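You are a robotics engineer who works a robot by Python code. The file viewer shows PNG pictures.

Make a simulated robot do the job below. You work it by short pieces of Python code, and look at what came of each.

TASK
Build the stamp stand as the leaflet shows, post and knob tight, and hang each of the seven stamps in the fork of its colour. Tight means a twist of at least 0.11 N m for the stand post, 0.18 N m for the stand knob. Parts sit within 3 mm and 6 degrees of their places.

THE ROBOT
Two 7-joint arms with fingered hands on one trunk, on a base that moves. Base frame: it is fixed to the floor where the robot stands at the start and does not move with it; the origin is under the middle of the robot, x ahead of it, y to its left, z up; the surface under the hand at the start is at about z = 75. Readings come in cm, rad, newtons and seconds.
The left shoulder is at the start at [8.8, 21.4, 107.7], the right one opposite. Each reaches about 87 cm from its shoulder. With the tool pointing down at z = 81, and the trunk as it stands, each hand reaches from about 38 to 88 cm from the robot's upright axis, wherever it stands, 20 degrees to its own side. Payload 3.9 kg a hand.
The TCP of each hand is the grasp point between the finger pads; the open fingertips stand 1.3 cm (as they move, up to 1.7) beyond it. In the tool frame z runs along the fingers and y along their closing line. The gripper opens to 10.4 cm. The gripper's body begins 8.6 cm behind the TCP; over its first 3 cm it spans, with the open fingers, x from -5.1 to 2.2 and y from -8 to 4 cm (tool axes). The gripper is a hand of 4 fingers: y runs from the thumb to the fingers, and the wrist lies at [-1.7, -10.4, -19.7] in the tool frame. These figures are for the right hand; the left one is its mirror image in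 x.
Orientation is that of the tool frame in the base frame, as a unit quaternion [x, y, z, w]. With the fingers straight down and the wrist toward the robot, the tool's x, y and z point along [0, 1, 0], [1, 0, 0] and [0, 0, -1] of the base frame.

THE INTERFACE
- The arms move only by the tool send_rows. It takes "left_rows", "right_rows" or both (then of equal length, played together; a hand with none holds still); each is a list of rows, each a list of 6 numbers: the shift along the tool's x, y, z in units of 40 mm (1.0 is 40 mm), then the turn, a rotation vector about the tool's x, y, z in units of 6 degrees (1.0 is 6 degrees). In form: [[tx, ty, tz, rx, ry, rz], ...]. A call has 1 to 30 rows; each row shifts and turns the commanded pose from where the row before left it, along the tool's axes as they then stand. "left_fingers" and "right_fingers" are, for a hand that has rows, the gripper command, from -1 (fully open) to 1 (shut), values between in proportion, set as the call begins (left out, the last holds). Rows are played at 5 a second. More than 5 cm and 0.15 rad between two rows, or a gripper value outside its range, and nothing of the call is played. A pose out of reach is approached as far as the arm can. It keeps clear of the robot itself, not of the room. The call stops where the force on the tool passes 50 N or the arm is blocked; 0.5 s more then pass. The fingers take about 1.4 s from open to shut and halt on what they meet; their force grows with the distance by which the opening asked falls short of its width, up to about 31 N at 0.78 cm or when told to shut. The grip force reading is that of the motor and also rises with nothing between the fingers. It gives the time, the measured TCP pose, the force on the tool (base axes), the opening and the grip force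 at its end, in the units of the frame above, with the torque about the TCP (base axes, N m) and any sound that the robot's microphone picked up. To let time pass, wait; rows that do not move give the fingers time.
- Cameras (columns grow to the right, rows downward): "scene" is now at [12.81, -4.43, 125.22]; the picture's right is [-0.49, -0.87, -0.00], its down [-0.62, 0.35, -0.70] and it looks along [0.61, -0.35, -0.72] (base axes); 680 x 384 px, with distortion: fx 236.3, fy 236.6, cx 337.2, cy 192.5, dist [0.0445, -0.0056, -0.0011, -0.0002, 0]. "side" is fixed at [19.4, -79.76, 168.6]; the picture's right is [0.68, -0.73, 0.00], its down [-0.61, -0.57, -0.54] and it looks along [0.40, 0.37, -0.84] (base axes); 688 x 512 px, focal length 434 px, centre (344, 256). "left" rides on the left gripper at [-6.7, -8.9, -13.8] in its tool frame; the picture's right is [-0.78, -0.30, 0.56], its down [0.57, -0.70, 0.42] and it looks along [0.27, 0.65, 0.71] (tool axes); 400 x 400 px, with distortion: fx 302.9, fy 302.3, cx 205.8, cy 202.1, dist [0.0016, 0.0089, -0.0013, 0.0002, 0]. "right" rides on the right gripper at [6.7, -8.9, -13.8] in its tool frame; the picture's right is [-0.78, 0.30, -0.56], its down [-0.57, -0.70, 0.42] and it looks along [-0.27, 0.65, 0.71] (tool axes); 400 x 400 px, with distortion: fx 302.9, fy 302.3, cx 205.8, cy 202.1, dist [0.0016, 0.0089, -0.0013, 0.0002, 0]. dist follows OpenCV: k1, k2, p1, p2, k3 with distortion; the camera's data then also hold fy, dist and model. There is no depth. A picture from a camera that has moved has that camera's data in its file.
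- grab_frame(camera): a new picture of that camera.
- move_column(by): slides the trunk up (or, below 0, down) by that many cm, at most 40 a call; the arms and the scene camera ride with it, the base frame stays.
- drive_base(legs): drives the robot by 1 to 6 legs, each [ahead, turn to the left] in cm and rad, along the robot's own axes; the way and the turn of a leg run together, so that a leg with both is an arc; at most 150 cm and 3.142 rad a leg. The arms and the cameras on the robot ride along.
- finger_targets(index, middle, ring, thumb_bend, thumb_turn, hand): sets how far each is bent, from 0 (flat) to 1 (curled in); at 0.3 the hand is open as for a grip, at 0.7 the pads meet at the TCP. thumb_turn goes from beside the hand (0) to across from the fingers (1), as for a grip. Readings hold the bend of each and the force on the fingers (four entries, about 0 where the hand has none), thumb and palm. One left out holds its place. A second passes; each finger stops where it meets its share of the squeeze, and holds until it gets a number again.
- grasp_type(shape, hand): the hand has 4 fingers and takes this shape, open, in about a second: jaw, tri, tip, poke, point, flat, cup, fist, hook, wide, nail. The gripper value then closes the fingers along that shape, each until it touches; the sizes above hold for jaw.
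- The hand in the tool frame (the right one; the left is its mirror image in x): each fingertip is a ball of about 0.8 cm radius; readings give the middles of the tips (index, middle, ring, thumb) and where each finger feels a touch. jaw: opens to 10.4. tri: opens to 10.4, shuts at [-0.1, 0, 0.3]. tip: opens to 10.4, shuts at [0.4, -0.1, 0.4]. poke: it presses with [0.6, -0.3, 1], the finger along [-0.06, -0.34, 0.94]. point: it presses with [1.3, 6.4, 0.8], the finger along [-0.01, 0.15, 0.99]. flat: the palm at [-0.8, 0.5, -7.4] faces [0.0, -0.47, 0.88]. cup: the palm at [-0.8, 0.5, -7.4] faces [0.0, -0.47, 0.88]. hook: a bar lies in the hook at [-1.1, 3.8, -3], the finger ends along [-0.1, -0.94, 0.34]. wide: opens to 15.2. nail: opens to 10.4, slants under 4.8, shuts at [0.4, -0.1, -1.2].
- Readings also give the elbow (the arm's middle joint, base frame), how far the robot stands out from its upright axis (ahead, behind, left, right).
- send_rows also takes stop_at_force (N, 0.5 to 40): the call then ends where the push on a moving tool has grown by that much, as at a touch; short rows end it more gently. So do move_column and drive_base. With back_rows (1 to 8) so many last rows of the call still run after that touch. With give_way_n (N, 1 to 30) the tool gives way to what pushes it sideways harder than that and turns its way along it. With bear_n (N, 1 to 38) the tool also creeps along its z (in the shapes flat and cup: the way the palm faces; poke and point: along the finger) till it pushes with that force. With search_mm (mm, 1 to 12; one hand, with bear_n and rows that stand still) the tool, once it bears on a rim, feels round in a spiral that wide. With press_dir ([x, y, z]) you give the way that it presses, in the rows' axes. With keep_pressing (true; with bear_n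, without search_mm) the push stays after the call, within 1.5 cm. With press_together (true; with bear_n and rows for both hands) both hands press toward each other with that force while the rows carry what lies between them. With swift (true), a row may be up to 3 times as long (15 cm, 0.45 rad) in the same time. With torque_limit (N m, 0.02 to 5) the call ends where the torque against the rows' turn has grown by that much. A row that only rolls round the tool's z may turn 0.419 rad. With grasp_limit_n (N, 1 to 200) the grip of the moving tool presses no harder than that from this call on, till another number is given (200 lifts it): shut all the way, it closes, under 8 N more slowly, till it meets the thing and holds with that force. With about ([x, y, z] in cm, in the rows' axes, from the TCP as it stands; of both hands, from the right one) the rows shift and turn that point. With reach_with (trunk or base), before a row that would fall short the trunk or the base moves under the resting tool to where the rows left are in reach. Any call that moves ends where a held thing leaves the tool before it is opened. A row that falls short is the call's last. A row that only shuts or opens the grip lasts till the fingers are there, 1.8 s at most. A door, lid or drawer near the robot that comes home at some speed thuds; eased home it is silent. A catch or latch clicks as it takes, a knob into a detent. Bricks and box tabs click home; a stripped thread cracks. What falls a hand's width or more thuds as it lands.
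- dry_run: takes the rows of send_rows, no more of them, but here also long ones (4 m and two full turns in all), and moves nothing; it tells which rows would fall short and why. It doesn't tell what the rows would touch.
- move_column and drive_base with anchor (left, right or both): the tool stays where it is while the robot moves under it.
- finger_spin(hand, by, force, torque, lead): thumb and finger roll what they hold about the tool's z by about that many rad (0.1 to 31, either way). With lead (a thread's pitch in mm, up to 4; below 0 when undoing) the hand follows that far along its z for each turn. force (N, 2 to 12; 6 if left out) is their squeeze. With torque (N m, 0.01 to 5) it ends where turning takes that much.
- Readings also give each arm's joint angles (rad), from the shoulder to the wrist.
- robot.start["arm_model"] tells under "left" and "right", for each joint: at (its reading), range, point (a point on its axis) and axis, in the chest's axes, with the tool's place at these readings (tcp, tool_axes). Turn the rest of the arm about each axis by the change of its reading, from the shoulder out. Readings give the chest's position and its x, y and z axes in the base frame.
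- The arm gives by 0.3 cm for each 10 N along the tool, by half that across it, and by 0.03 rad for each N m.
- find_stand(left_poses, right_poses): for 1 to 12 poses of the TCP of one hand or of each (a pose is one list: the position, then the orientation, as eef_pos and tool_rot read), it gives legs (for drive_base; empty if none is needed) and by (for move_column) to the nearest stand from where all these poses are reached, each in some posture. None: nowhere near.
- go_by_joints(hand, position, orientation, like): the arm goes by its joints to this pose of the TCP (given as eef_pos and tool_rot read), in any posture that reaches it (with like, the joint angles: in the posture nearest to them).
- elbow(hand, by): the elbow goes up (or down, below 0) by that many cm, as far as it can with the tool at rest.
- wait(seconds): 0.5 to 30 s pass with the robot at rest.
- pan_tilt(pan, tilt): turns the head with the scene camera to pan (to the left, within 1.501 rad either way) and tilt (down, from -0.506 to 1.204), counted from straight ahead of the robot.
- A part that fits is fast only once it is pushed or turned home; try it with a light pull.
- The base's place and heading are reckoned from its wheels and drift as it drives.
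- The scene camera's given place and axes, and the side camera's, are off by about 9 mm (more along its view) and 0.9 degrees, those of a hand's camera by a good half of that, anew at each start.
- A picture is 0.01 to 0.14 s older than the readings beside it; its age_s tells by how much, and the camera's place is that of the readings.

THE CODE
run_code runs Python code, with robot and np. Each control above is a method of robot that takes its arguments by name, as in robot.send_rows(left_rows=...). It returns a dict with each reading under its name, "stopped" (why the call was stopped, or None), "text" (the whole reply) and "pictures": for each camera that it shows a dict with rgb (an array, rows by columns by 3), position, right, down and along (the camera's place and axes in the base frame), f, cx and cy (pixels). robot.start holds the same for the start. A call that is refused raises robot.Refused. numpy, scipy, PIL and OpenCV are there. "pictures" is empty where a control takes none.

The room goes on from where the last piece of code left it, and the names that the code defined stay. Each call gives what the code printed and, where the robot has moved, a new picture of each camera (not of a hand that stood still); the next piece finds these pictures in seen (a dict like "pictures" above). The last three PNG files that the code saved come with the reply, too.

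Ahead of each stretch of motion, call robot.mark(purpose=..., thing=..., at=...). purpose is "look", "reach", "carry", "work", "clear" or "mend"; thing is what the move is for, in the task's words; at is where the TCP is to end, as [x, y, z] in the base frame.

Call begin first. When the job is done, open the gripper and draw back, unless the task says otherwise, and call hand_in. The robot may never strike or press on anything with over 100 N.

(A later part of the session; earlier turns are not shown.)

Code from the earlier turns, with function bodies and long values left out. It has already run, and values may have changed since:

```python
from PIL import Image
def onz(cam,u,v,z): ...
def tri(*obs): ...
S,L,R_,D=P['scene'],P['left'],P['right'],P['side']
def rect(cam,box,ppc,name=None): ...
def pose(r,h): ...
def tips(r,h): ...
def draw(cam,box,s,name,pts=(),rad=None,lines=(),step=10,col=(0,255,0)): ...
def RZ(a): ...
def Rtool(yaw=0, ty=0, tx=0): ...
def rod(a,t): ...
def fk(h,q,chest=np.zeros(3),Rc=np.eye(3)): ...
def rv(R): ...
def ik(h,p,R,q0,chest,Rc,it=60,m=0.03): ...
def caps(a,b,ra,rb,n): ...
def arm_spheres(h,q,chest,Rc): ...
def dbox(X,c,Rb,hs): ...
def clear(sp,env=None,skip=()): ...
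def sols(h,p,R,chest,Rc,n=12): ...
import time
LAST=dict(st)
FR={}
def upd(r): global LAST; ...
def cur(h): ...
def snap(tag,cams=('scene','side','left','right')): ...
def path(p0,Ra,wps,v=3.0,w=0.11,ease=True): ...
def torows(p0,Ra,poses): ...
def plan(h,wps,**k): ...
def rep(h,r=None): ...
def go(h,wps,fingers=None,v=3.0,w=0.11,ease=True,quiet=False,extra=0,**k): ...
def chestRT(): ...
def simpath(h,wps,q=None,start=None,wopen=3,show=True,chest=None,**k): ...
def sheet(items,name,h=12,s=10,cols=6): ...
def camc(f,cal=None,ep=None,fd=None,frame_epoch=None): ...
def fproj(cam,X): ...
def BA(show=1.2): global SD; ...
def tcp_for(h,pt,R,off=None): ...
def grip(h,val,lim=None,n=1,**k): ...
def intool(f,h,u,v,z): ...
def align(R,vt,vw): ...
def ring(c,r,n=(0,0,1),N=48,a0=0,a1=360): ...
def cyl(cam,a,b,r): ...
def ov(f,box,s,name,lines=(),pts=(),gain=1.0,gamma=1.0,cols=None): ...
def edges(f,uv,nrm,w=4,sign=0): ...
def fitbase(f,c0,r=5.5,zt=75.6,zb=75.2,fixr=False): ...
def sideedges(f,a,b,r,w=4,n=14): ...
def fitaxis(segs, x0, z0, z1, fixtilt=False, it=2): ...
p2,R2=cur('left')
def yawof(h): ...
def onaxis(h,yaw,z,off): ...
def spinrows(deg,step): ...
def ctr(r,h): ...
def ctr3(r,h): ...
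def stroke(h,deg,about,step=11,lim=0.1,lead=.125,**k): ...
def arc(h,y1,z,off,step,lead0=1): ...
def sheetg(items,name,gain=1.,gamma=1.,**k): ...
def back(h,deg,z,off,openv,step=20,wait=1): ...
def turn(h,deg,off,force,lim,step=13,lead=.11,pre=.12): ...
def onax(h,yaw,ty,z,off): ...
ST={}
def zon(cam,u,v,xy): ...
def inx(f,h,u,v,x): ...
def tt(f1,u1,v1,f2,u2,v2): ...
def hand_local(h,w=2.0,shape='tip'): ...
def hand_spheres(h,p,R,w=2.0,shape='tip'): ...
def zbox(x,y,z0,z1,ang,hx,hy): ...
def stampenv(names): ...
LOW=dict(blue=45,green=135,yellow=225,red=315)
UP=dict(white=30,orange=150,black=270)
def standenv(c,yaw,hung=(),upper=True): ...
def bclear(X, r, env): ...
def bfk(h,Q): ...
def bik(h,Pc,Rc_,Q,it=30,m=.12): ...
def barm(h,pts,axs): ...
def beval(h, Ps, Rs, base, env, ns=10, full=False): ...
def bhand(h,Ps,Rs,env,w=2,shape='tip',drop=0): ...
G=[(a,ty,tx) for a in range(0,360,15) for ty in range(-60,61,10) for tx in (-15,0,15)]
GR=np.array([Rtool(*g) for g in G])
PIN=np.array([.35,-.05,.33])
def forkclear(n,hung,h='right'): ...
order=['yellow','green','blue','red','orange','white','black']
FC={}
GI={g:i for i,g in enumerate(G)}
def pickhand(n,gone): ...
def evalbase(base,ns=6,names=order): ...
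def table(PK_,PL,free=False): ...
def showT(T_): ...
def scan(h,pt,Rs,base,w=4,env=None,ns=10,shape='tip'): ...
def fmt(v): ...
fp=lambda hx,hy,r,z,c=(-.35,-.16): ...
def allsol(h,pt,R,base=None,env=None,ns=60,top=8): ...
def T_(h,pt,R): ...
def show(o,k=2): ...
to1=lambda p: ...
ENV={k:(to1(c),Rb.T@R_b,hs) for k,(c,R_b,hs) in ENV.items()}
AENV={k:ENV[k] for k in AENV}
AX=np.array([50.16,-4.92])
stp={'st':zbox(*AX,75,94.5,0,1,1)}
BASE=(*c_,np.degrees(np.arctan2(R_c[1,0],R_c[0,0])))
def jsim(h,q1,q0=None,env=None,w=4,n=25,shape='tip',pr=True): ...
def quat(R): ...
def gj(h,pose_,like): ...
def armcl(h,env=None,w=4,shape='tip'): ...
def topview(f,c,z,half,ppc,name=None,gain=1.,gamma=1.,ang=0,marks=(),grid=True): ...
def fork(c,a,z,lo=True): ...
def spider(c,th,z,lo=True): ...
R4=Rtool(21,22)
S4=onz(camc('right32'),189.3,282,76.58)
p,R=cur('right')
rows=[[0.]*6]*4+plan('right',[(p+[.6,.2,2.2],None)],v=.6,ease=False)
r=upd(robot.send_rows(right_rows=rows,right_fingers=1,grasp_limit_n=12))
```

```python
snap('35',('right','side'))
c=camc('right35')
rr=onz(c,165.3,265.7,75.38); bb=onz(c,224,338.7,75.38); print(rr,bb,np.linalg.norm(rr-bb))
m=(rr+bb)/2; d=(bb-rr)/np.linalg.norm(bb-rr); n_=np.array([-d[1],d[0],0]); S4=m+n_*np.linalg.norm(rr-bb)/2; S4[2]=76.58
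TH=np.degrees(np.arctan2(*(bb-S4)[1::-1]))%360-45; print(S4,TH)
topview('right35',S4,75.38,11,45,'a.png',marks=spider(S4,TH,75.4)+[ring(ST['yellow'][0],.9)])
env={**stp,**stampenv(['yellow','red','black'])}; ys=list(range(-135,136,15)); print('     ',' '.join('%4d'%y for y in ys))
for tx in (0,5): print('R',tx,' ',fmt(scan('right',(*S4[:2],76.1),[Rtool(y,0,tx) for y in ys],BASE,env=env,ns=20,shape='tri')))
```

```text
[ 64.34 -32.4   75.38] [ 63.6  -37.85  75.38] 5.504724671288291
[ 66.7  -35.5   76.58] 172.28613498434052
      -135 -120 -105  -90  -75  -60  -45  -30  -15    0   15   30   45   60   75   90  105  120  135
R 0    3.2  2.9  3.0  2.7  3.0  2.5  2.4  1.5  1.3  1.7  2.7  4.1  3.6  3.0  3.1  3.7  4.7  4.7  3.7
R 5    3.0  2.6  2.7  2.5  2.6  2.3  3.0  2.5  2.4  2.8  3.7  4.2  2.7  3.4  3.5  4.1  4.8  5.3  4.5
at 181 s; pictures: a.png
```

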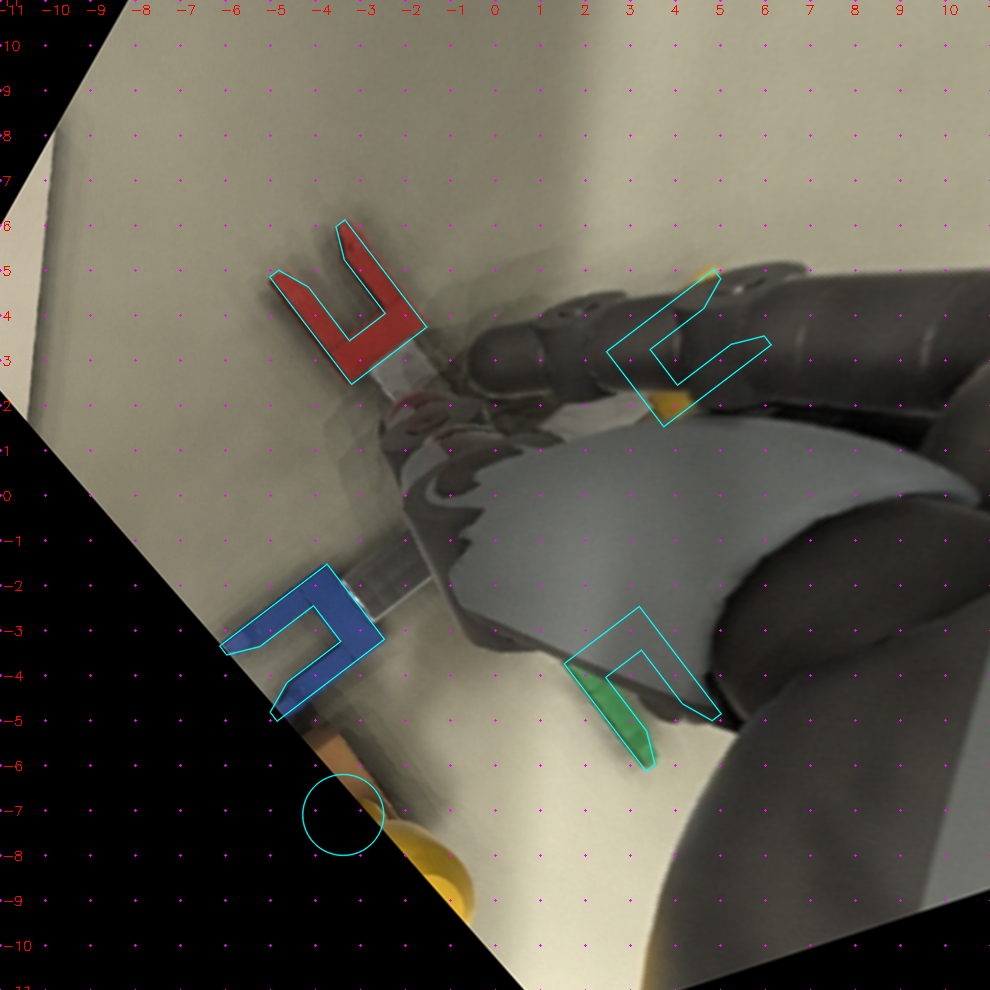

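```python
PH={n:pickhand(n,order[:i]) for i,n in enumerate(order)}
t0=time.time(); NS=12; PKF={}; PLF={}
sel=np.array([(g[1]>=-20 and g[1]<=40) for g in G])
for n in order:
    Ps,hc=PH[n]; m=(hc>1.0)&sel; cl=np.full((len(G),NS),-99.); Q=np.zeros((len(G),NS,7)); cl[m],Q[m]=beval('right',Ps[m],GR[m],BASE,AENV,NS,full=True); PKF[n]=(np.minimum(cl,hc[:,None]+2),Q)
for lo,z in ((1,85.6),(0,93.4)):
    d=np.array([RZ(g[0]-90)[:,0] for g in G]); Ps=np.r_[AX,z]+d*(5.5 if lo else 0)-GR@PIN; hc=bhand('right',Ps,GR,ENV,3); m=(hc>1)&sel
    cl=np.full((len(G),NS),-99.); Q=np.zeros((len(G),NS,7)); cl[m],Q[m]=beval('right',Ps[m],GR[m],BASE,{**AENV,'st':zbox(*AX,75,95,0,5,5)},NS,full=True); PLF[lo]=(np.minimum(cl,hc[:,None]+1),Q)
print(time.time()-t0)
def bestopt(n,phi,thr=3.5):
    best=(99,)
    for g,c_ in zip(G,FC[n]):
        if c_<.8 or not -20<=g[1]<=40: continue
        cl,Q=PLF[int(n in LOW)]; i=GI[((g[0]+phi)%360,g[1],g[2])]; Q2=Q[i][cl[i]>thr]
        if not len(Q2): continue
        for y in [int(round((ST[n][1]+g[0]-90+k)/15))*15%360 for k in (0,180)]:
            cl1,Q1=PKF[n]; j=GI[(y,g[1],g[2])]; Q1=Q1[j][cl1[j]>thr]
            if not len(Q1): continue
            D_=np.linalg.norm(Q1[:,None]-Q2[None],axis=2); a,b=np.unravel_index(D_.argmin(),D_.shape); v=D_[a,b]+abs(g[2])/15*.6+abs((g[0]%180)-90)/60
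            if v<best[0]: best=(v,g,y,(g[0]+phi)%360,Q1[a],Q2[b])
    return best
OPT={n:{phi:bestopt(n,phi) for phi in range(0,360,15)} for n in order}
print('       ',' '.join('%4d'%p for p in range(0,360,15)))
for n in order: print('%7s'%n,' '.join('%4.1f'%b[0] if b[0]<99 else '   .' for b in OPT[n].values()))
print('  theta',' '.join('%4.0f'%min(99,sum(OPT[n][(th+{**LOW,**UP}[n])%360][0] for n in order)) for th in range(0,360,15)))
```

```text
15.417466640472412
           0   15   30   45   60   75   90  105  120  135  150  165  180  195  210  225  240  255  270  285  300  315  330  345
 yellow    .    .    .    .  2.7    .    .    .    .    .    .    .    .    .    .    .    .  7.4    .    .    .    .    .    .
  green    .    .    .    .    .    .    .    .    .  5.4  5.2  5.1  5.1    .    .    .    .    .    .    .  4.2  4.2  4.2  3.9
   blue    .    .  3.8  5.1  5.6  6.0    .    .    .    .  3.3    .    .    .    .  5.0  6.1  6.6  7.1    .    .  4.4    .    .
    red  3.0  3.4  3.8    .    .    .    .    .    .    .  2.9  2.2  1.5  1.2  1.4    .    .    .    .    .    .  3.7  3.6  3.4
 orange  1.8  1.9  1.9  2.0  2.0  2.1  2.0  1.8  1.8  1.8  1.8  1.8  1.7  1.7  1.7  1.8  1.8  1.9  2.0  1.8  1.8  1.8  1.8  1.8
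  white  1.9  2.0  2.2  2.1  2.7  3.0  3.2  3.4  3.7  3.7  3.4  3.4  3.4  3.5  3.5  3.5  3.2  2.9  2.7  2.4  2.1  2.0  2.0  1.8
  black  1.4  1.2  1.1  1.2  1.2  1.2  1.2  1.3  1.5  1.7  1.7  1.6  1.5  1.3  1.2  1.2  1.2  1.2  1.2  1.3  1.5  1.7  1.7  1.6
  theta   99   99   28   99   99   99   99   99   99   99   99   99   99   23   99   99   99   99   99   99   99   99   99   99
at 181 s; pictures: none, as the robot has not moved
```

```python
PT3=np.array([-.1,0,.35])
def T3(h,pt,R): return (np.array(pt,float)-R@(PT3 if h=='right' else PT3*[-1,1,1]),R)
R4=Rtool(82); env={**stp,**stampenv(['yellow','red','black'])}
allsol('right',(*S4[:2],76.15),R4,env=stp,top=6,ns=100)
w2=[T3('right',(66.8,-34.5,81),Rtool(35,14,2)),T3('right',(*S4[:2],80.5),R4)]; w3=[T3('right',(*S4[:2],76.15),R4),T3('right',(68,-34,86),R4),T3('right',(68,-27,102),Rtool(60)),T3('right',(62,-12,106),Rtool(30)),T3('right',(*AX,97),Rtool(15)),T3('right',(*AX,87.5),Rtool(15))]
o=simpath('right',w2+w3,v=2.5); show(o,3)
print(robot.dry_run(right_rows=torows(*cur('right'),w2+w3))['text'])
print([round(bhand('right',a[None],b[None],stampenv(['yellow']),4.5,'tri')[0],1) for a,b in path(*cur('right'),w2+w3[:2],v=2)])
```

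```text
5.9 [ 1.56  0.77 -2.    1.38  2.72 -0.59 -1.38] elbow [ 43. -56. 119.]
   3.6 [ 1.39  0.86 -1.74  1.45  2.34 -0.64 -1.15] elbow [ 42. -59. 116.]
   2.8 [ 1.63  0.72 -2.44  1.36  0.34  0.59  1.05] elbow [ 44. -55. 120.]
   1.9 [ 1.48  0.81 -2.18  1.28 -0.08  0.62  1.31] elbow [ 42. -58. 117.]
   0.3 [ 1.15  0.89 -1.42  1.49  1.99 -0.78 -0.99] elbow [ 39. -61. 111.]
   0.3 [ 1.29  0.85 -1.87  1.2  -0.48  0.71  1.53] elbow [ 41. -60. 113.]
max ik err 27.83 arm (np.float64(5.903275736037963), 'sill') hand (np.float64(3.627506344078354), 'leaf') q end [ 2.69 -0.11 -2.17  1.67 -1.33  0.38 -1.3 ]
[[ 65.84 -33.97  77.85   1.85   0.63  -2.49   1.45  -2.36  -0.28  -1.26   0.01   6.28   5.  ]
 [ 66.8  -34.56  81.36   1.97   0.6   -2.54   1.46  -2.49  -0.36  -1.32   0.     6.88   3.63]
 [ 66.72 -35.08  81.29   1.93   0.61  -2.5    1.41  -2.63  -0.49  -1.51   0.     7.92   4.09]
 [ 66.61 -35.43  81.05   1.9    0.61  -2.46   1.35  -2.77  -0.61  -1.7    0.02   6.93   5.21]
 [ 66.6  -35.48  76.74   1.77   0.56  -2.41   1.24  -2.83  -0.65  -1.82   0.     7.33   8.05]
 [ 67.56 -34.69  82.37   1.91   0.58  -2.44   1.3   -2.83  -0.69  -1.75   0.     5.9    6.05]
 [ 67.91 -32.96  90.42   2.13   0.61  -2.49   1.42  -2.78  -0.69  -1.61   0.     7.08   5.89]
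 [ 67.91 -30.13  98.1    2.35   0.59  -2.54   1.52  -2.72  -0.64  -1.38   0.     9.74   7.44]
 [ 67.87 -26.26 102.76   2.51   0.53  -2.54   1.57  -2.73  -0.56  -1.1    0.    13.53   8.06]
 [ 65.89 -19.39 105.16   2.7    0.32  -2.54   1.63  -2.63  -0.42  -0.75   0.    16.83  10.19]
 [ 62.4  -12.51 106.33   2.94   0.06  -2.51   1.65  -2.57  -0.39  -0.3    0.    16.2    7.71]
 [ 56.86  -8.15 104.44   2.94   0.08  -2.34   1.74  -2.83  -0.3    0.1    5.55  13.64   7.52]
 [ 50.84  -5.13  99.42   2.94   0.14  -2.12   2.    -2.83  -0.11   1.04  27.06  10.28   8.33]
 [ 50.13  -4.82  93.33   2.94  -0.13  -2.14   1.94  -2.83   0.05   1.09   7.82   5.99   7.78]
 [ 50.13  -4.82  87.85   2.69  -0.11  -2.17   1.67  -1.33   0.38  -1.3    0.01   8.51   7.13]]
right hand would fall short: row 6, 7, 8 (row 6: the arm would meet the robot's body; short by 5.1 cm and 0.175 rad; another posture of the arm reaches the last pose; with reach_with the robot looks for a place from which the rows are in reach)
right fingertips at the last pose, as now bent (base frame): [[50.8, -4.0, 87.3], [50.0, -6.1, 92.4], [50.2, -8.0, 93.2], [49.1, -5.2, 87.5]]
[np.float64(4.0), np.float64(4.4), np.float64(4.7), np.float64(4.4), np.float64(4.0), np.float64(3.7), np.float64(3.3), np.float64(3.1), np.float64(2.9), np.float64(2.7), np.float64(2.7), np.float64(2.6), np.float64(1.7), np.float64(1.5), np.float64(1.7), np.float64(2.1), np.float64(2.9), np.float64(4.6), np.float64(6.3), np.float64(7.4)]
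at 181 s; pictures: scene, side
```

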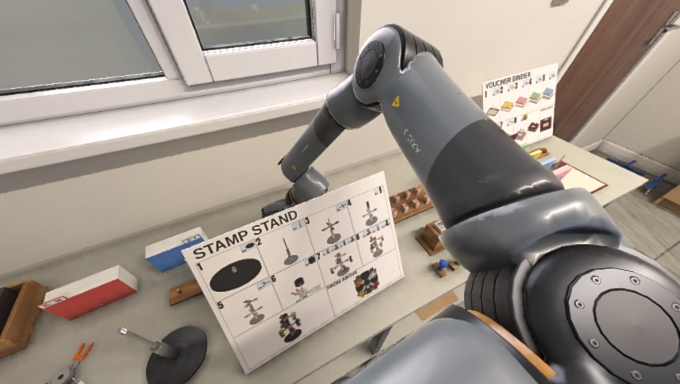

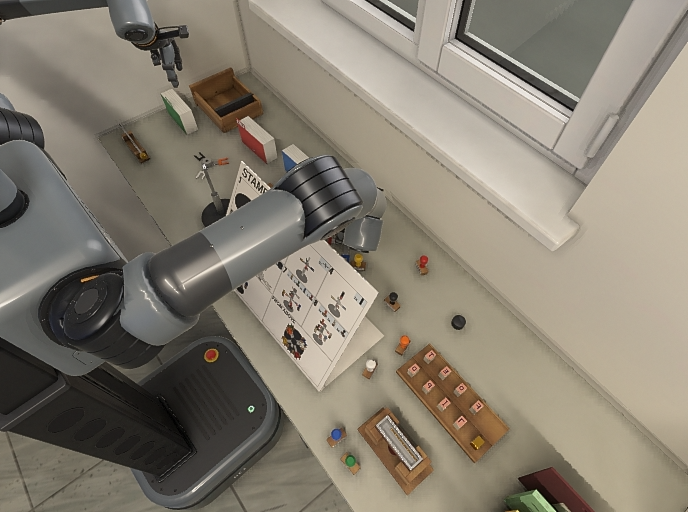

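```python
w3=[T3('right',(*S4[:2],76.15),R4),T3('right',(68,-34,83),Rtool(75)),T3('right',(71.5,-30,91),Rtool(20)),T3('right',(69.5,-21,97.5),Rtool(-5)),T3('right',(61,-8,99.5),Rtool(-8)),T3('right',(*AX,97),Rtool(-8)),T3('right',(*AX,87.5),Rtool(-8))]
o=simpath('right',w2+w3,v=2.5); show(o,3)
print(robot.dry_run(right_rows=torows(*cur('right'),w2+w3))['text'])
print(min(clear(np.array([[*(a+b@PT3+[6*np.cos(t),6*np.sin(t),-.7]),1] for t in np.arange(0,6.3,.3)]),{k:v for k,v in {**ENV,**stampenv(['yellow'])}.items() if k!='table'}) for a,b in path(*w3[1],w3[2:5])))
```

```text
max ik err 7.58 arm (np.float64(6.1659179385169764), 'leaf') hand (np.float64(3.468337784237201), 'leaf') q end [ 2.76 -0.21 -2.19  1.57 -0.94  0.59 -1.26]
[[ 65.84 -33.98  77.86   1.85   0.63  -2.49   1.45  -2.36  -0.28  -1.26   0.01   6.28   4.99]
 [ 66.8  -34.57  81.36   1.97   0.6   -2.54   1.46  -2.5   -0.36  -1.32   0.     6.91   3.63]
 [ 66.72 -35.09  81.28   1.93   0.61  -2.5    1.41  -2.64  -0.49  -1.52   0.     7.88   4.12]
 [ 66.61 -35.44  81.03   1.9    0.61  -2.46   1.35  -2.77  -0.62  -1.71   0.     6.88   5.29]
 [ 66.6  -35.48  76.51   1.77   0.55  -2.41   1.24  -2.83  -0.65  -1.83   0.     7.42   8.16]
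 [ 67.94 -33.93  83.47   1.96   0.58  -2.46   1.36  -2.77  -0.6   -1.67   0.     6.87   4.79]
 [ 69.48 -32.74  86.67   2.1    0.55  -2.53   1.47  -2.63  -0.39  -1.45   0.     8.78   3.47]
 [ 70.91 -31.58  88.89   2.21   0.49  -2.54   1.57  -2.76  -0.15  -0.95   0.01   8.95   4.26]
 [ 71.45 -29.62  91.72   2.3    0.46  -2.54   1.68  -2.83   0.02  -0.55   7.32   8.16   5.51]
 [ 70.29 -23.68  96.58   2.36   0.47  -2.45   1.53  -1.13   0.44  -2.03   0.    10.33   6.7 ]
 [ 67.93 -16.94  98.72   2.46   0.3   -2.39   1.47  -1.03   0.6   -1.85   0.    10.2    8.82]
 [ 63.65 -10.16  99.7    2.55   0.17  -2.3    1.44  -0.96   0.7   -1.74   0.    10.8    8.51]
 [ 57.33  -6.52  99.55   2.68   0.11  -2.21   1.52  -0.92   0.74  -1.6    0.    12.69   7.33]
 [ 50.22  -4.83  97.53   2.81   0.04  -2.12   1.64  -0.9    0.73  -1.43   0.    15.16   7.34]
 [ 50.17  -4.82  91.21   2.78  -0.12  -2.16   1.61  -0.93   0.63  -1.31   0.    12.27   6.87]
 [ 50.17  -4.82  87.85   2.76  -0.21  -2.19   1.57  -0.94   0.59  -1.26   0.02  11.02   6.67]]
right hand would fall short: row 5, 6, 7, 8, 9 (row 5: joint 3, 5 at its end (1 is at the shoulder); short by 1.4 cm and 0.157 rad; another posture of the arm reaches the last pose; with reach_with the robot looks for a place from which the rows are in reach)
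right fingertips at the last pose, as now bent (base frame): [[51.1, -4.3, 87.3], [49.6, -5.9, 92.4], [49.0, -7.8, 93.2], [49.1, -4.8, 87.5]]
(np.float64(2.6021666832828223), 'yellowh')
at 181 s; pictures: scene, side
```

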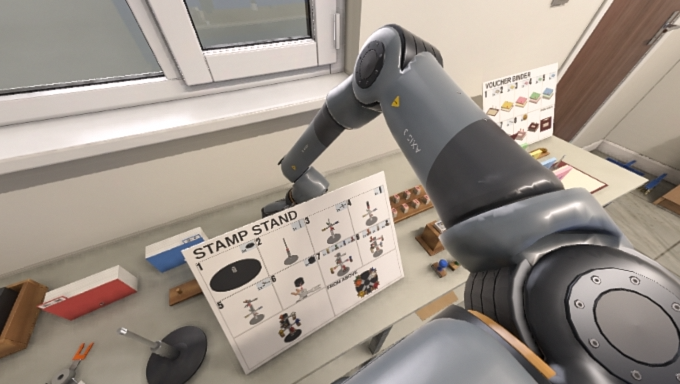

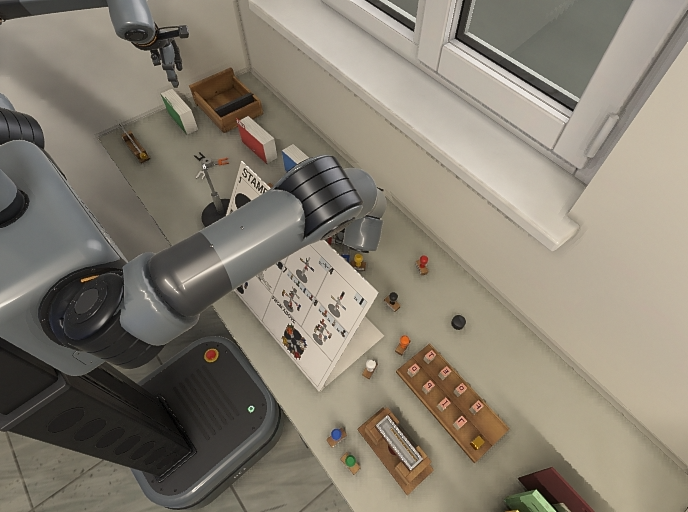

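```python
w3=[T3('right',(*S4[:2],76.15),R4),T3('right',(68,-34,82.5),Rtool(75,3)),T3('right',(71.5,-31,87),Rtool(25,20)),T3('right',(72.5,-27,91),Rtool(-8,22)),T3('right',(69.5,-18,97.5),Rtool(-15,8)),T3('right',(61,-8,99.5),Rtool(-12)),T3('right',(*AX,97),Rtool(-12)),T3('right',(*AX,87.5),Rtool(-12))]
o=simpath('right',w2+w3,v=2.5); show(o,3)
print(robot.dry_run(right_rows=torows(*cur('right'),w2+w3))['text'])
print(min(clear(np.array([[*(a+b@(PT3+[6*np.cos(t),6*np.sin(t),.7])),1] for t in np.arange(0,6.3,.3)]),{k:v for k,v in {**ENV,**stampenv(['yellow'])}.items() if k!='table'}) for a,b in path(*w3[1],w3[2:6])))
```

```text
max ik err 0.52 arm (np.float64(5.751916260244738), 'sill') hand (np.float64(3.630094866013446), 'leaf') q end [ 2.6  -0.15 -2.1   1.53 -1.14  0.77 -1.12]
[[ 65.84 -33.98  77.86   1.85   0.63  -2.49   1.45  -2.36  -0.28  -1.26   0.01   6.28   4.99]
 [ 66.8  -34.57  81.36   1.97   0.6   -2.54   1.46  -2.5   -0.36  -1.32   0.     6.91   3.63]
 [ 66.72 -35.09  81.29   1.93   0.61  -2.5    1.41  -2.64  -0.49  -1.52   0.     7.88   4.12]
 [ 66.61 -35.44  81.03   1.9    0.61  -2.46   1.35  -2.77  -0.62  -1.71   0.     6.89   5.28]
 [ 66.6  -35.48  76.52   1.77   0.55  -2.41   1.24  -2.83  -0.65  -1.83   0.     7.42   8.15]
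 [ 68.03 -33.87  83.08   1.93   0.56  -2.46   1.3   -2.77  -0.67  -1.62   0.     5.81   5.62]
 [ 69.48 -32.83  85.06   1.97   0.57  -2.49   1.32  -2.65  -0.58  -1.4    0.     5.83   5.53]
 [ 70.8  -31.92  86.26   2.02   0.56  -2.52   1.35  -2.52  -0.46  -1.19   0.     6.33   6.41]
 [ 71.72 -30.6   87.88   2.09   0.55  -2.54   1.44  -2.43  -0.29  -0.94   0.     8.14   7.46]
 [ 72.38 -28.5   90.03   2.21   0.47  -2.54   1.57  -2.41  -0.01  -0.58   0.01   7.02   6.82]
 [ 72.06 -24.67  93.45   2.23   0.54  -2.43   1.54  -1.39   0.29  -1.55   0.01   8.28   5.96]
 [ 69.66 -18.26  97.76   2.35   0.39  -2.32   1.48  -1.23   0.62  -1.56   0.     9.72   8.15]
 [ 65.67 -11.97  99.32   2.43   0.26  -2.22   1.42  -1.15   0.78  -1.57   0.    10.06   8.72]
 [ 60.    -7.45  99.82   2.52   0.16  -2.13   1.43  -1.1    0.89  -1.52   0.    12.29   7.87]
 [ 51.52  -5.1   98.35   2.66   0.1   -2.03   1.58  -1.07   0.9   -1.33   0.    15.15   6.97]
 [ 50.18  -4.82  94.07   2.66   0.    -2.05   1.58  -1.1    0.85  -1.23   0.    13.8    7.06]
 [ 50.18  -4.82  87.85   2.6   -0.15  -2.1    1.53  -1.14   0.77  -1.12   0.02  11.46   6.57]]
right hand would fall short: row 7 (row 7: joint 3 at its end (1 is at the shoulder); short by 11.6 cm and 0.279 rad; another posture of the arm reaches the last pose; with reach_with the robot looks for a place from which the rows are in reach)
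right fingertips at the last pose, as now bent (base frame): [[51.2, -4.4, 87.3], [49.5, -5.9, 92.4], [48.8, -7.7, 93.2], [49.2, -4.7, 87.5]]
(np.float64(2.31741221508751), 'yellowh')
at 181 s; pictures: scene, side
```

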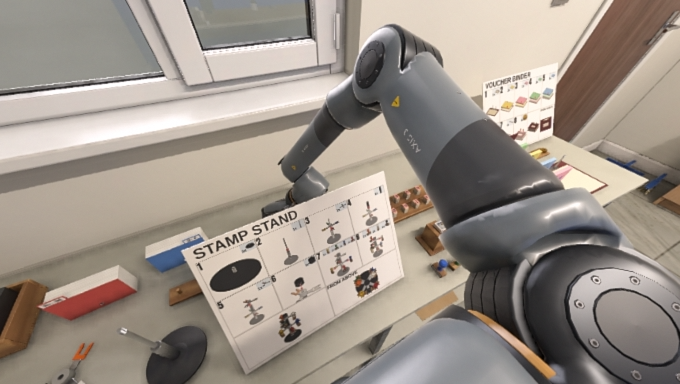

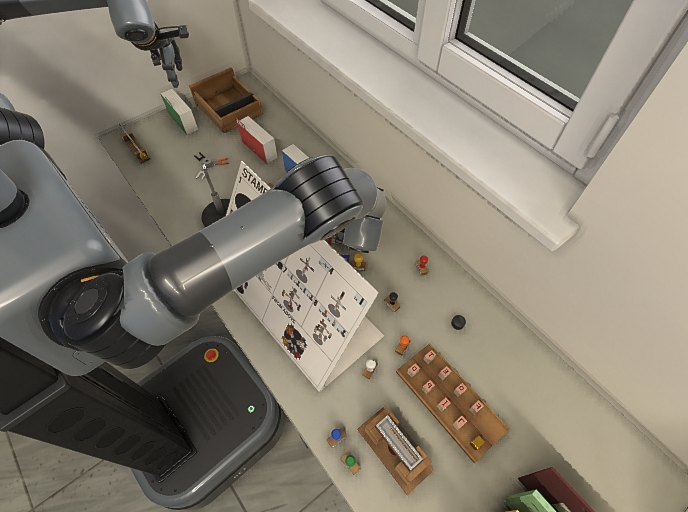

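```python
w3=[T3('right',(*S4[:2],76.15),R4),T3('right',(68,-34,82),Rtool(75,3)),T3('right',(71.5,-31.5,83),Rtool(25,20)),T3('right',(73.5,-28.5,84.5),Rtool(-12,25)),T3('right',(72.5,-24,93),Rtool(-18,15)),T3('right',(68.5,-15,98.5),Rtool(-15,3)),T3('right',(60,-7,99.5),Rtool(-12)),T3('right',(*AX,97),Rtool(-12)),T3('right',(*AX,87.5),Rtool(-12))]
o=simpath('right',w2+w3,v=2.5); show(o,3)
print(robot.dry_run(right_rows=torows(*cur('right'),w2+w3))['text'])
print(min(clear(np.array([[*(a+b@(PT3+[6*np.cos(t),6*np.sin(t),.7])),1] for t in np.arange(0,6.3,.3)]),{k:v for k,v in {**ENV,**stampenv(['yellow'])}.items() if k!='table'}) for a,b in path(*w3[1],w3[2:7])))
```

```text
max ik err 0.02 arm (np.float64(4.275408960584253), 'leaf') hand (np.float64(3.6307943402928315), 'leaf') q end [ 2.57 -0.13 -2.08  1.52 -1.19  0.81 -1.11]
[[ 65.84 -33.98  77.86   1.85   0.63  -2.49   1.45  -2.36  -0.28  -1.26   0.01   6.28   4.99]
 [ 66.8  -34.57  81.36   1.97   0.6   -2.54   1.46  -2.5   -0.36  -1.32   0.     6.92   3.63]
 [ 66.71 -35.09  81.28   1.93   0.61  -2.5    1.4   -2.64  -0.49  -1.52   0.     7.87   4.12]
 [ 66.61 -35.44  81.03   1.9    0.61  -2.46   1.35  -2.77  -0.62  -1.71   0.     6.88   5.3 ]
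 [ 66.6  -35.48  76.5    1.77   0.55  -2.41   1.24  -2.83  -0.65  -1.83   0.     7.42   8.16]
 [ 68.16 -33.78  82.48   1.91   0.56  -2.46   1.29  -2.76  -0.65  -1.61   0.01   5.74   5.83]
 [ 69.53 -32.87  82.92   1.92   0.56  -2.48   1.29  -2.64  -0.55  -1.41   0.     5.75   5.87]
 [ 70.78 -32.13  83.13   1.93   0.55  -2.5    1.31  -2.51  -0.43  -1.22   0.     6.23   6.46]
 [ 71.96 -31.11  83.54   1.97   0.54  -2.51   1.37  -2.36  -0.25  -1.05   0.     7.46   7.14]
 [ 73.18 -29.73  84.16   1.98   0.55  -2.44   1.44  -2.19   0.02  -0.96   0.     6.06   5.94]
 [ 73.38 -27.55  86.51   2.06   0.5   -2.4    1.5   -1.98   0.27  -0.94   0.     4.28   4.42]
 [ 72.4  -23.64  93.73   2.25   0.46  -2.4    1.49  -1.39   0.45  -1.42   0.     8.6    5.82]
 [ 70.01 -17.59  97.92   2.32   0.37  -2.27   1.42  -1.24   0.7   -1.58   0.    10.14   7.86]
 [ 66.03 -11.62  99.39   2.39   0.25  -2.18   1.37  -1.17   0.85  -1.59   0.    10.64   9.37]
 [ 60.1   -6.93  99.85   2.49   0.17  -2.1    1.41  -1.13   0.92  -1.51   0.    12.62   8.34]
 [ 51.67  -5.06  98.45   2.63   0.12  -2.01   1.57  -1.12   0.94  -1.31   0.    15.18   7.03]
 [ 50.18  -4.82  94.06   2.62   0.02  -2.02   1.58  -1.14   0.88  -1.21   0.    13.81   7.06]
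 [ 50.18  -4.82  87.85   2.57  -0.13  -2.08   1.52  -1.19   0.81  -1.11   0.02  11.47   6.57]]
every row is in reach
right fingertips at the last pose, as now bent (base frame): [[51.2, -4.4, 87.3], [49.5, -5.9, 92.4], [48.8, -7.7, 93.2], [49.2, -4.7, 87.5]]
(np.float64(2.0148772889226576), 'yellowh')
at 181 s; pictures: scene, side
```

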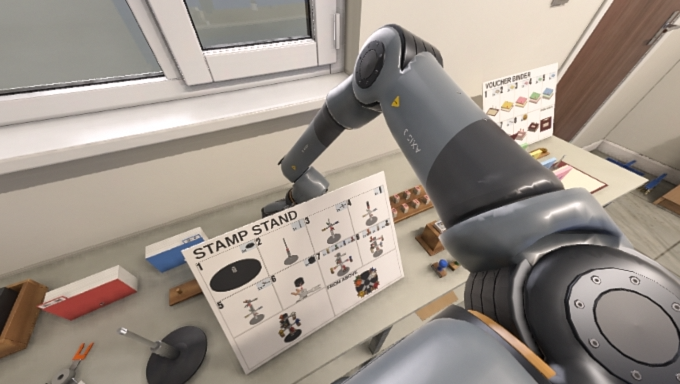

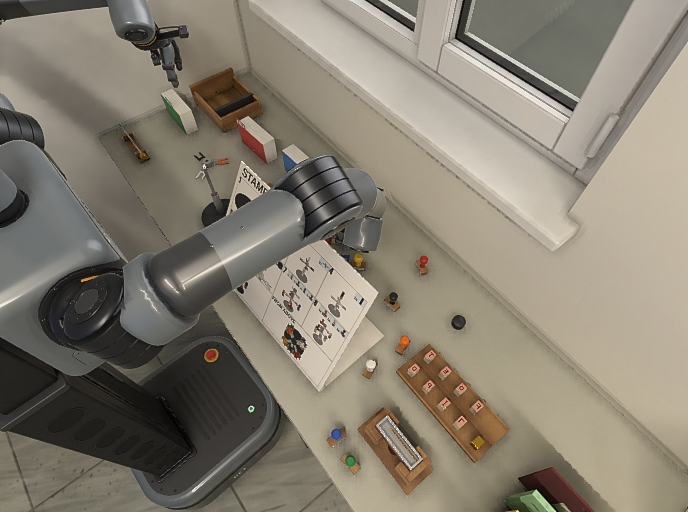

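```python
import inspect
print(w2); print(w3)
rep('right'); rep('left')
```

```text
[(array([ 66.8 , -34.48,  81.36]), array([[-0.56,  0.81, -0.17],
       [ 0.79,  0.58,  0.18],
       [ 0.24, -0.03, -0.97]])), (array([ 66.6 , -35.48,  80.85]), array([[-0.99,  0.14,  0.  ],
       [ 0.14,  0.99,  0.  ],
       [ 0.  ,  0.  , -1.  ]]))]
[(array([ 66.6 , -35.48,  76.5 ]), array([[-0.99,  0.14,  0.  ],
       [ 0.14,  0.99,  0.  ],
       [ 0.  ,  0.  , -1.  ]])), (array([ 67.92, -33.98,  82.35]), array([[-0.96,  0.26, -0.05],
       [ 0.26,  0.97,  0.01],
       [ 0.05,  0.  , -1.  ]])), (array([ 71.51, -31.52,  83.36]), array([[-0.4 ,  0.91, -0.14],
       [ 0.85,  0.42,  0.31],
       [ 0.34,  0.  , -0.94]])), (array([ 73.49, -28.56,  84.86]), array([[ 0.19,  0.98,  0.09],
       [ 0.89, -0.21,  0.41],
       [ 0.42,  0.  , -0.91]])), (array([ 72.5 , -23.99,  93.36]), array([[ 0.3 ,  0.95,  0.08],
       [ 0.92, -0.31,  0.25],
       [ 0.26,  0.  , -0.97]])), (array([ 68.52, -14.92,  98.85]), array([[ 0.26,  0.97,  0.01],
       [ 0.96, -0.26,  0.05],
       [ 0.05,  0.  , -1.  ]])), (array([60.02, -6.9 , 99.85]), array([[ 0.21,  0.98,  0.  ],
       [ 0.98, -0.21,  0.  ],
       [ 0.  ,  0.  , -1.  ]])), (array([50.18, -4.82, 97.35]), array([[ 0.21,  0.98,  0.  ],
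       [ 0.98, -0.21,  0.  ],
       [ 0.  ,  0.  , -1.  ]])), (array([50.18, -4.82, 87.85]), array([[ 0.21,  0.98,  0.  ],
       [ 0.98, -0.21,  0.  ],
       [ 0.  ,  0.  , -1.  ]]))]
right t 181.1 pos [ 65.64 -33.89  77.14] z [-0.203, 0.327, -0.923] yaw 22.5 F [0.7, 0.5, 0.0] T [-0.03, 0.02, 0.0] w 0.24 gf 0.1 stop stopped in row 7 (right hand): the held thing left the tool; the commanded pose is now the measured one
   tips [[0.68, 0.91, 0.53], [-1.09, -0.37, -4.66], [-3.06, -0.72, -5.37], [0.01, -1.0, 0.31]] ff [0.0, 0.1, 0.1, 0.0, 0.0, 0.0] q [1.827, 0.635, -2.477, 1.447, -2.344, -0.265, -1.262] chest [10.38, -20.79, 115.87]
left t 181.1 pos [ 60.74  17.23 102.26] z [0.003, -0.005, -1.0] yaw 54.6 F [0.7, 0.6, -0.6] T [0.04, -0.04, 0.0] w 4.66 gf 0.0 stop stopped in row 7 (right hand): the held thing left the tool; the commanded pose is now the measured one
   tips [[-0.95, 3.11, 0.43], [1.07, 3.07, 0.38], [3.03, -0.74, -5.41], [0.04, -3.26, 0.31]] ff [0.0, 0.1, 0.0, 0.0, 0.0, 0.0] q [2.197, 1.96, -2.138, 2.039, -1.955, 1.456, -1.646] chest [10.38, -20.79, 115.87]
at 181 s; pictures: none, as the robot has not moved
```

```python
snap('c0')
Image.fromarray(FR['sidec0']['rgb']).resize((1376,1024),Image.BICUBIC).save('a.png')
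Image.fromarray(FR['rightc0']['rgb']).resize((800,800),Image.BICUBIC).save('b.png')
Image.fromarray(FR['scenec0']['rgb']).resize((1360,768),Image.BICUBIC).save('c.png')
```

```text
at 181 s; pictures: a.png, b.png, c.png
```

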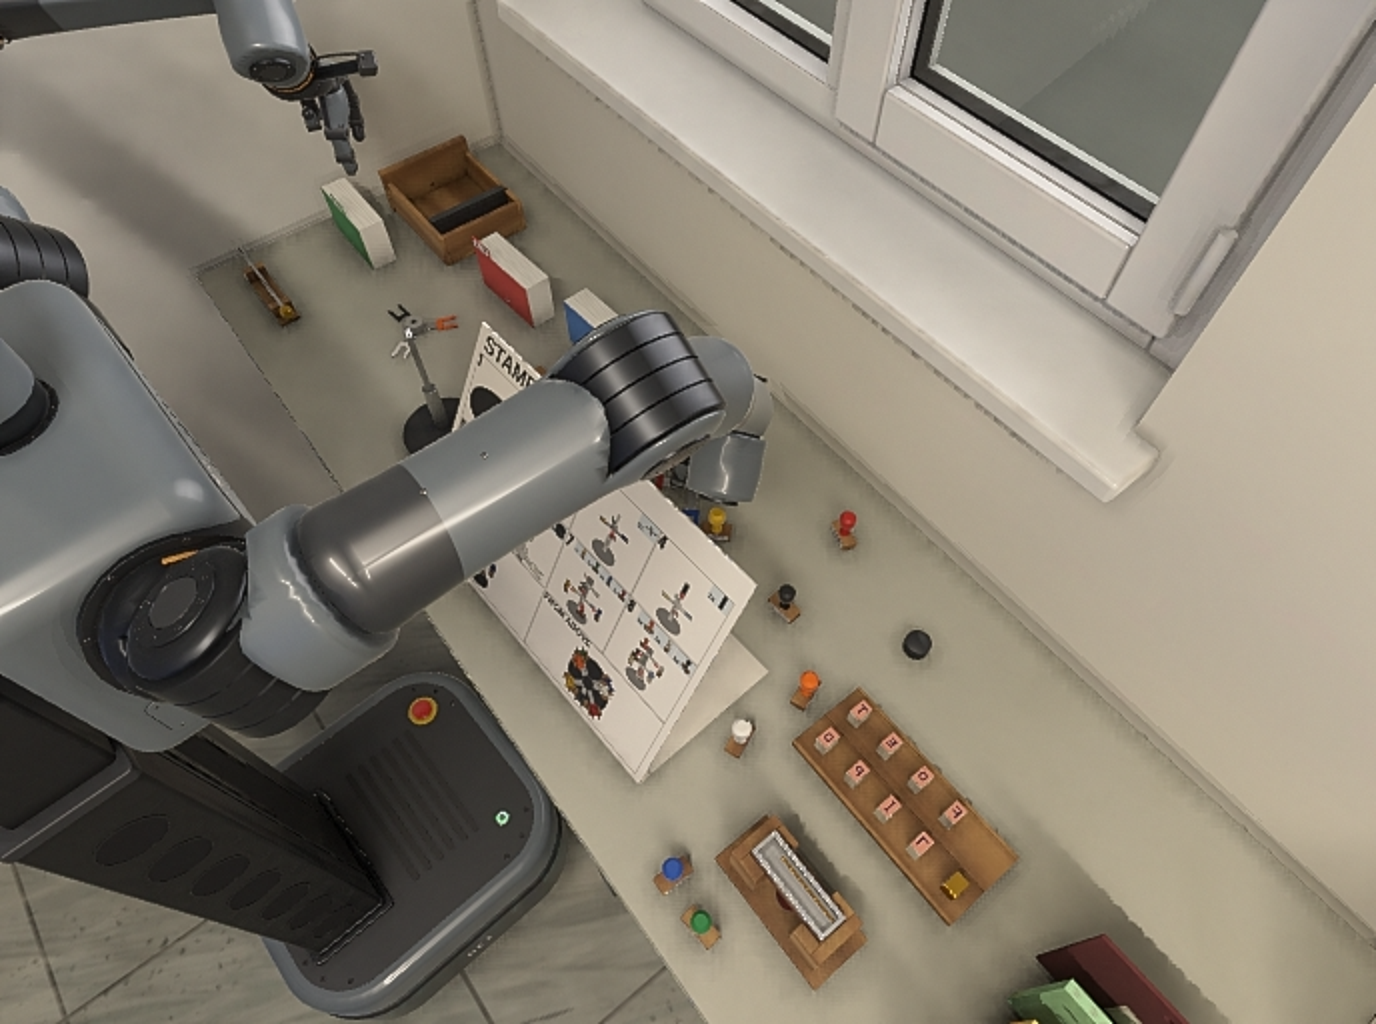

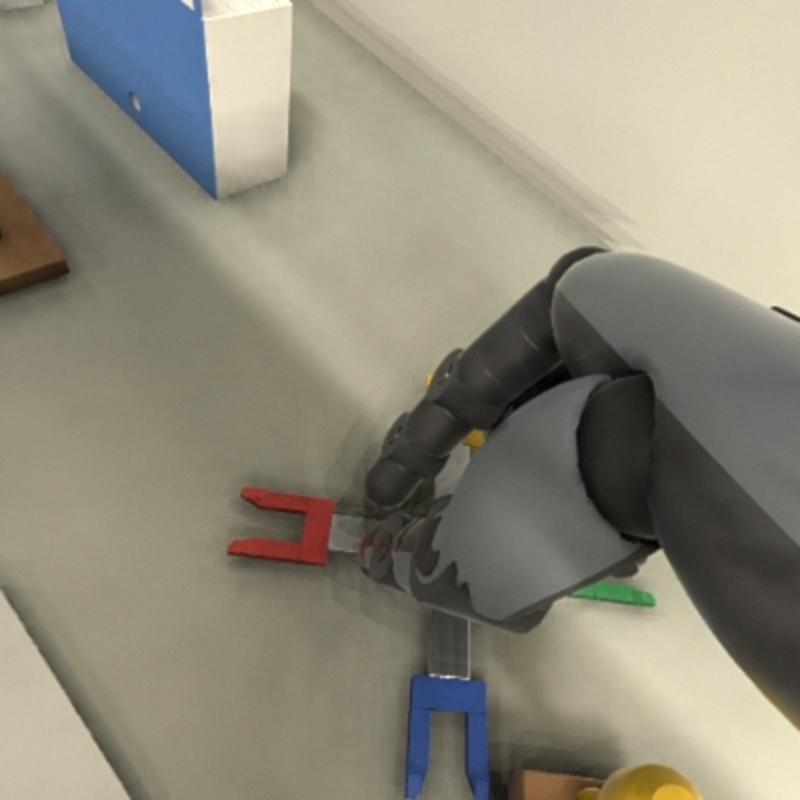

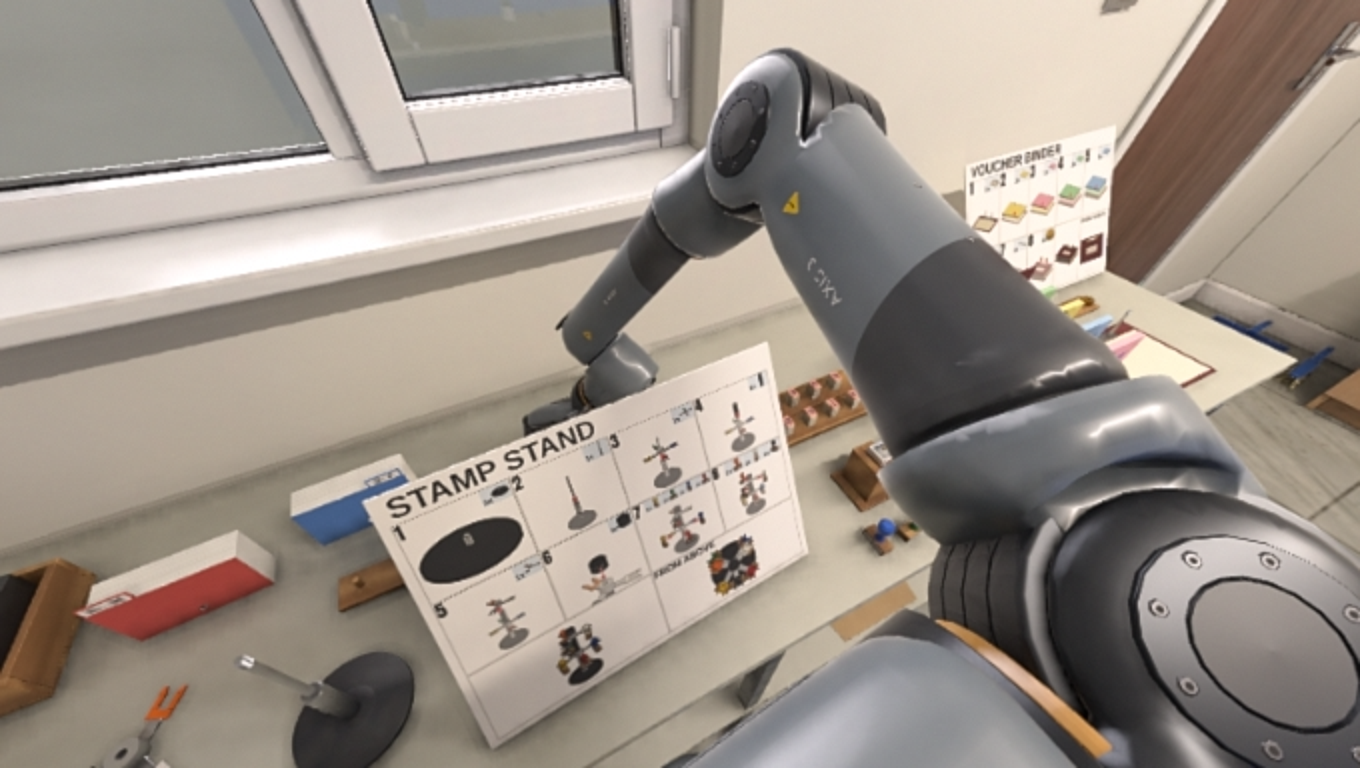

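```python
print(ENV.keys())
for p,R in w2:
    print(clear(hand_spheres('right',p,R,10.4),skip=('table',)))
o=simpath('right',w2); show(o)
d=robot.dry_run(right_rows=plan('right',w2)); print(d['text'][:300])
```

```text
dict_keys(['leaf', 'wall', 'lwall', 'sill', 'table', 'bluebox', 'redbox', 'tray', 'stick', 'stickb', 'rack'])
(np.float64(3.6098269462804073), 'leaf')
(np.float64(6.0151397521498975), 'leaf')
max ik err 0.02 arm (np.float64(6.163258866454234), 'leaf') hand (np.float64(3.6206337926526024), 'leaf') q end [ 1.88  0.6  -2.44  1.33 -2.83 -0.67 -1.79]
[[ 65.82 -33.97  77.81   1.85   0.63  -2.49   1.45  -2.36  -0.28  -1.26   0.01   6.29   5.01]
 [ 66.69 -34.36  80.95   1.95   0.61  -2.54   1.47  -2.44  -0.34  -1.28   0.     6.43   3.85]
 [ 66.8  -34.69  81.36   1.96   0.6   -2.52   1.45  -2.54  -0.39  -1.37   0.     7.34   3.7 ]
 [ 66.79 -34.99  81.33   1.93   0.61  -2.5    1.41  -2.62  -0.48  -1.48   0.     8.     4.05]
 [ 66.75 -35.24  81.23   1.91   0.61  -2.47   1.38  -2.71  -0.56  -1.6    0.     7.31   4.66]
 [ 66.66 -35.42  81.02   1.89   0.6   -2.45   1.34  -2.79  -0.63  -1.72   0.02   6.76   5.5 ]
 [ 66.6  -35.48  80.85   1.88   0.6   -2.44   1.33  -2.83  -0.67  -1.79   0.     6.56   6.02]]
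every row is in reach
right fingertips at the last pose, as now bent (base frame): [[66.0, -34.6, 80.4], [67.6, -36.1, 85.5], [69.4, -36.7, 86.3], [66.4, -36.6, 80.6]]
at 181 s; pictures: scene, side
```

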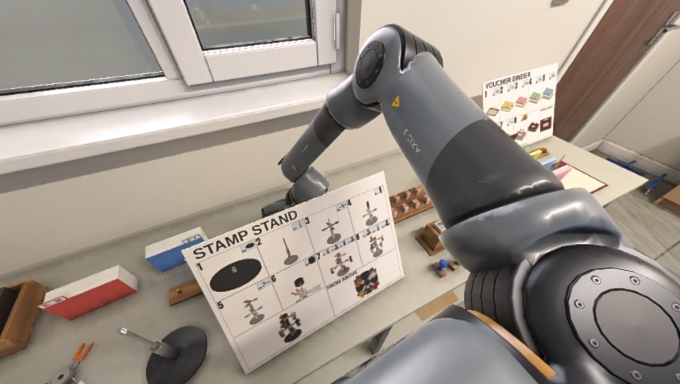

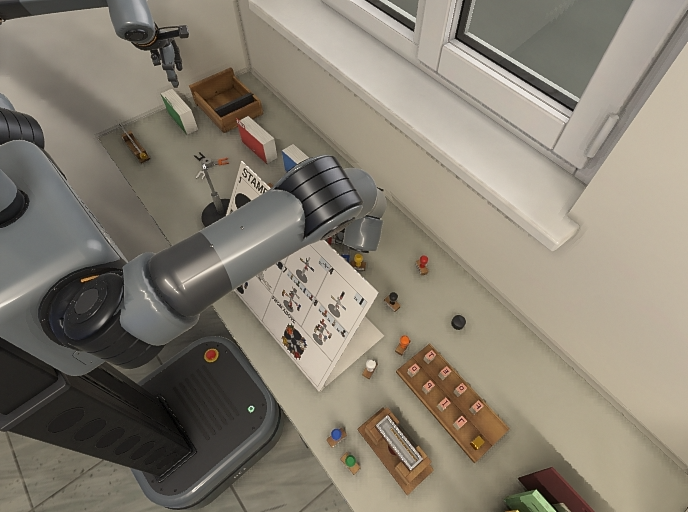

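```python
robot.mark(purpose='mend',thing='four-fork spider (regrip)',at=[66.6,-35.5,82.3])
w=[w2[0],(w2[1][0]+[0,0,1.5],w2[1][1])]
go('right',w,fingers=0.1,grasp_limit_n=200)
r=upd(robot.grasp_type(shape='tri',hand='right')); rep('right')
snap('c1')
```

```text
right t 184.1 pos [ 66.67 -35.58  82.41] z [0.006, -0.0, -1.0] yaw 82.1 F [1.7, -0.5, -0.3] T [0.02, -0.01, 0.06] w 4.66 gf 0.1 stop None
   tips [[0.95, 3.02, 0.45], [-1.09, -0.37, -4.66], [-3.06, -0.72, -5.37], [0.0, -3.14, 0.26]] ff [0.0, 0.0, 0.0, 0.0, 0.0, 0.0] q [1.927, 0.606, -2.457, 1.353, -2.81, -0.677, -1.791] chest [10.36, -20.75, 115.87]
right t 185.0 pos [ 66.65 -35.62  82.4 ] z [0.008, -0.001, -1.0] yaw 82.0 F [0.6, -0.4, -0.2] T [0.01, 0.02, 0.0] w 9.22 gf 0.0 stop None
   tips [[1.15, 5.7, 0.25], [-1.08, 5.26, 0.37], [-3.06, -0.72, -5.37], [-0.02, -5.89, 0.15]] ff [0.1, 0.1, 0.0, 0.1, 0.0, 0.0] q [1.927, 0.606, -2.457, 1.353, -2.81, -0.677, -1.791] chest [10.35, -20.77, 115.87]
at 186 s; pictures: scene, right, side
```

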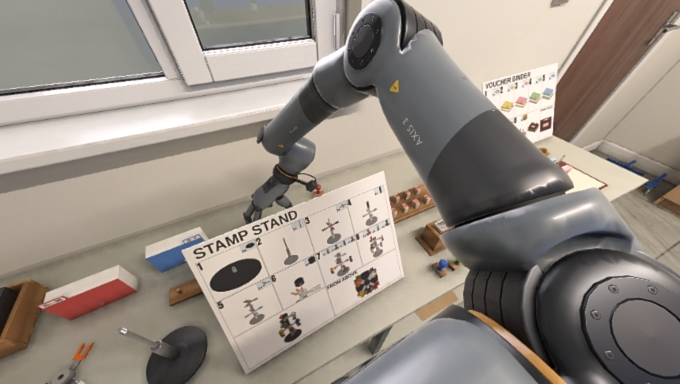

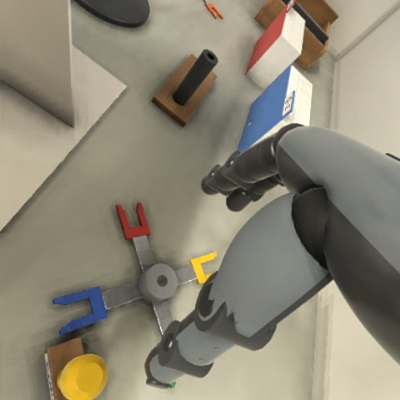

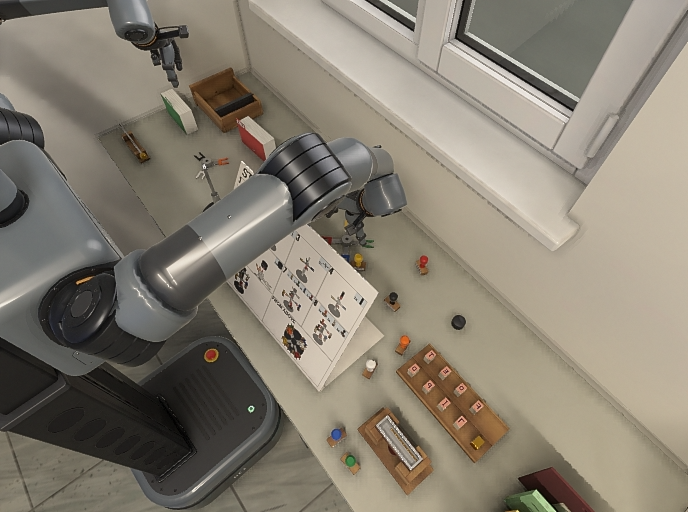

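```python
f=FR['rightc1']
print(S4,TH)
ov(f,np.array([30,180,250,400]),4,'a.png',lines=[ring(np.r_[S4[:2],76.58],1.3),ring(np.r_[S4[:2],76.58],.435)]+spider(S4,TH,75.35))
topview(f,np.array(S4),76.58,3,120,'b.png')
topview(f,np.array([63.3,-42.6]),76.4,4,100,'c.png')
```

```text
[ 66.7  -35.5   76.58] 172.28613498434052
at 186 s; pictures: a.png, b.png, c.png
```

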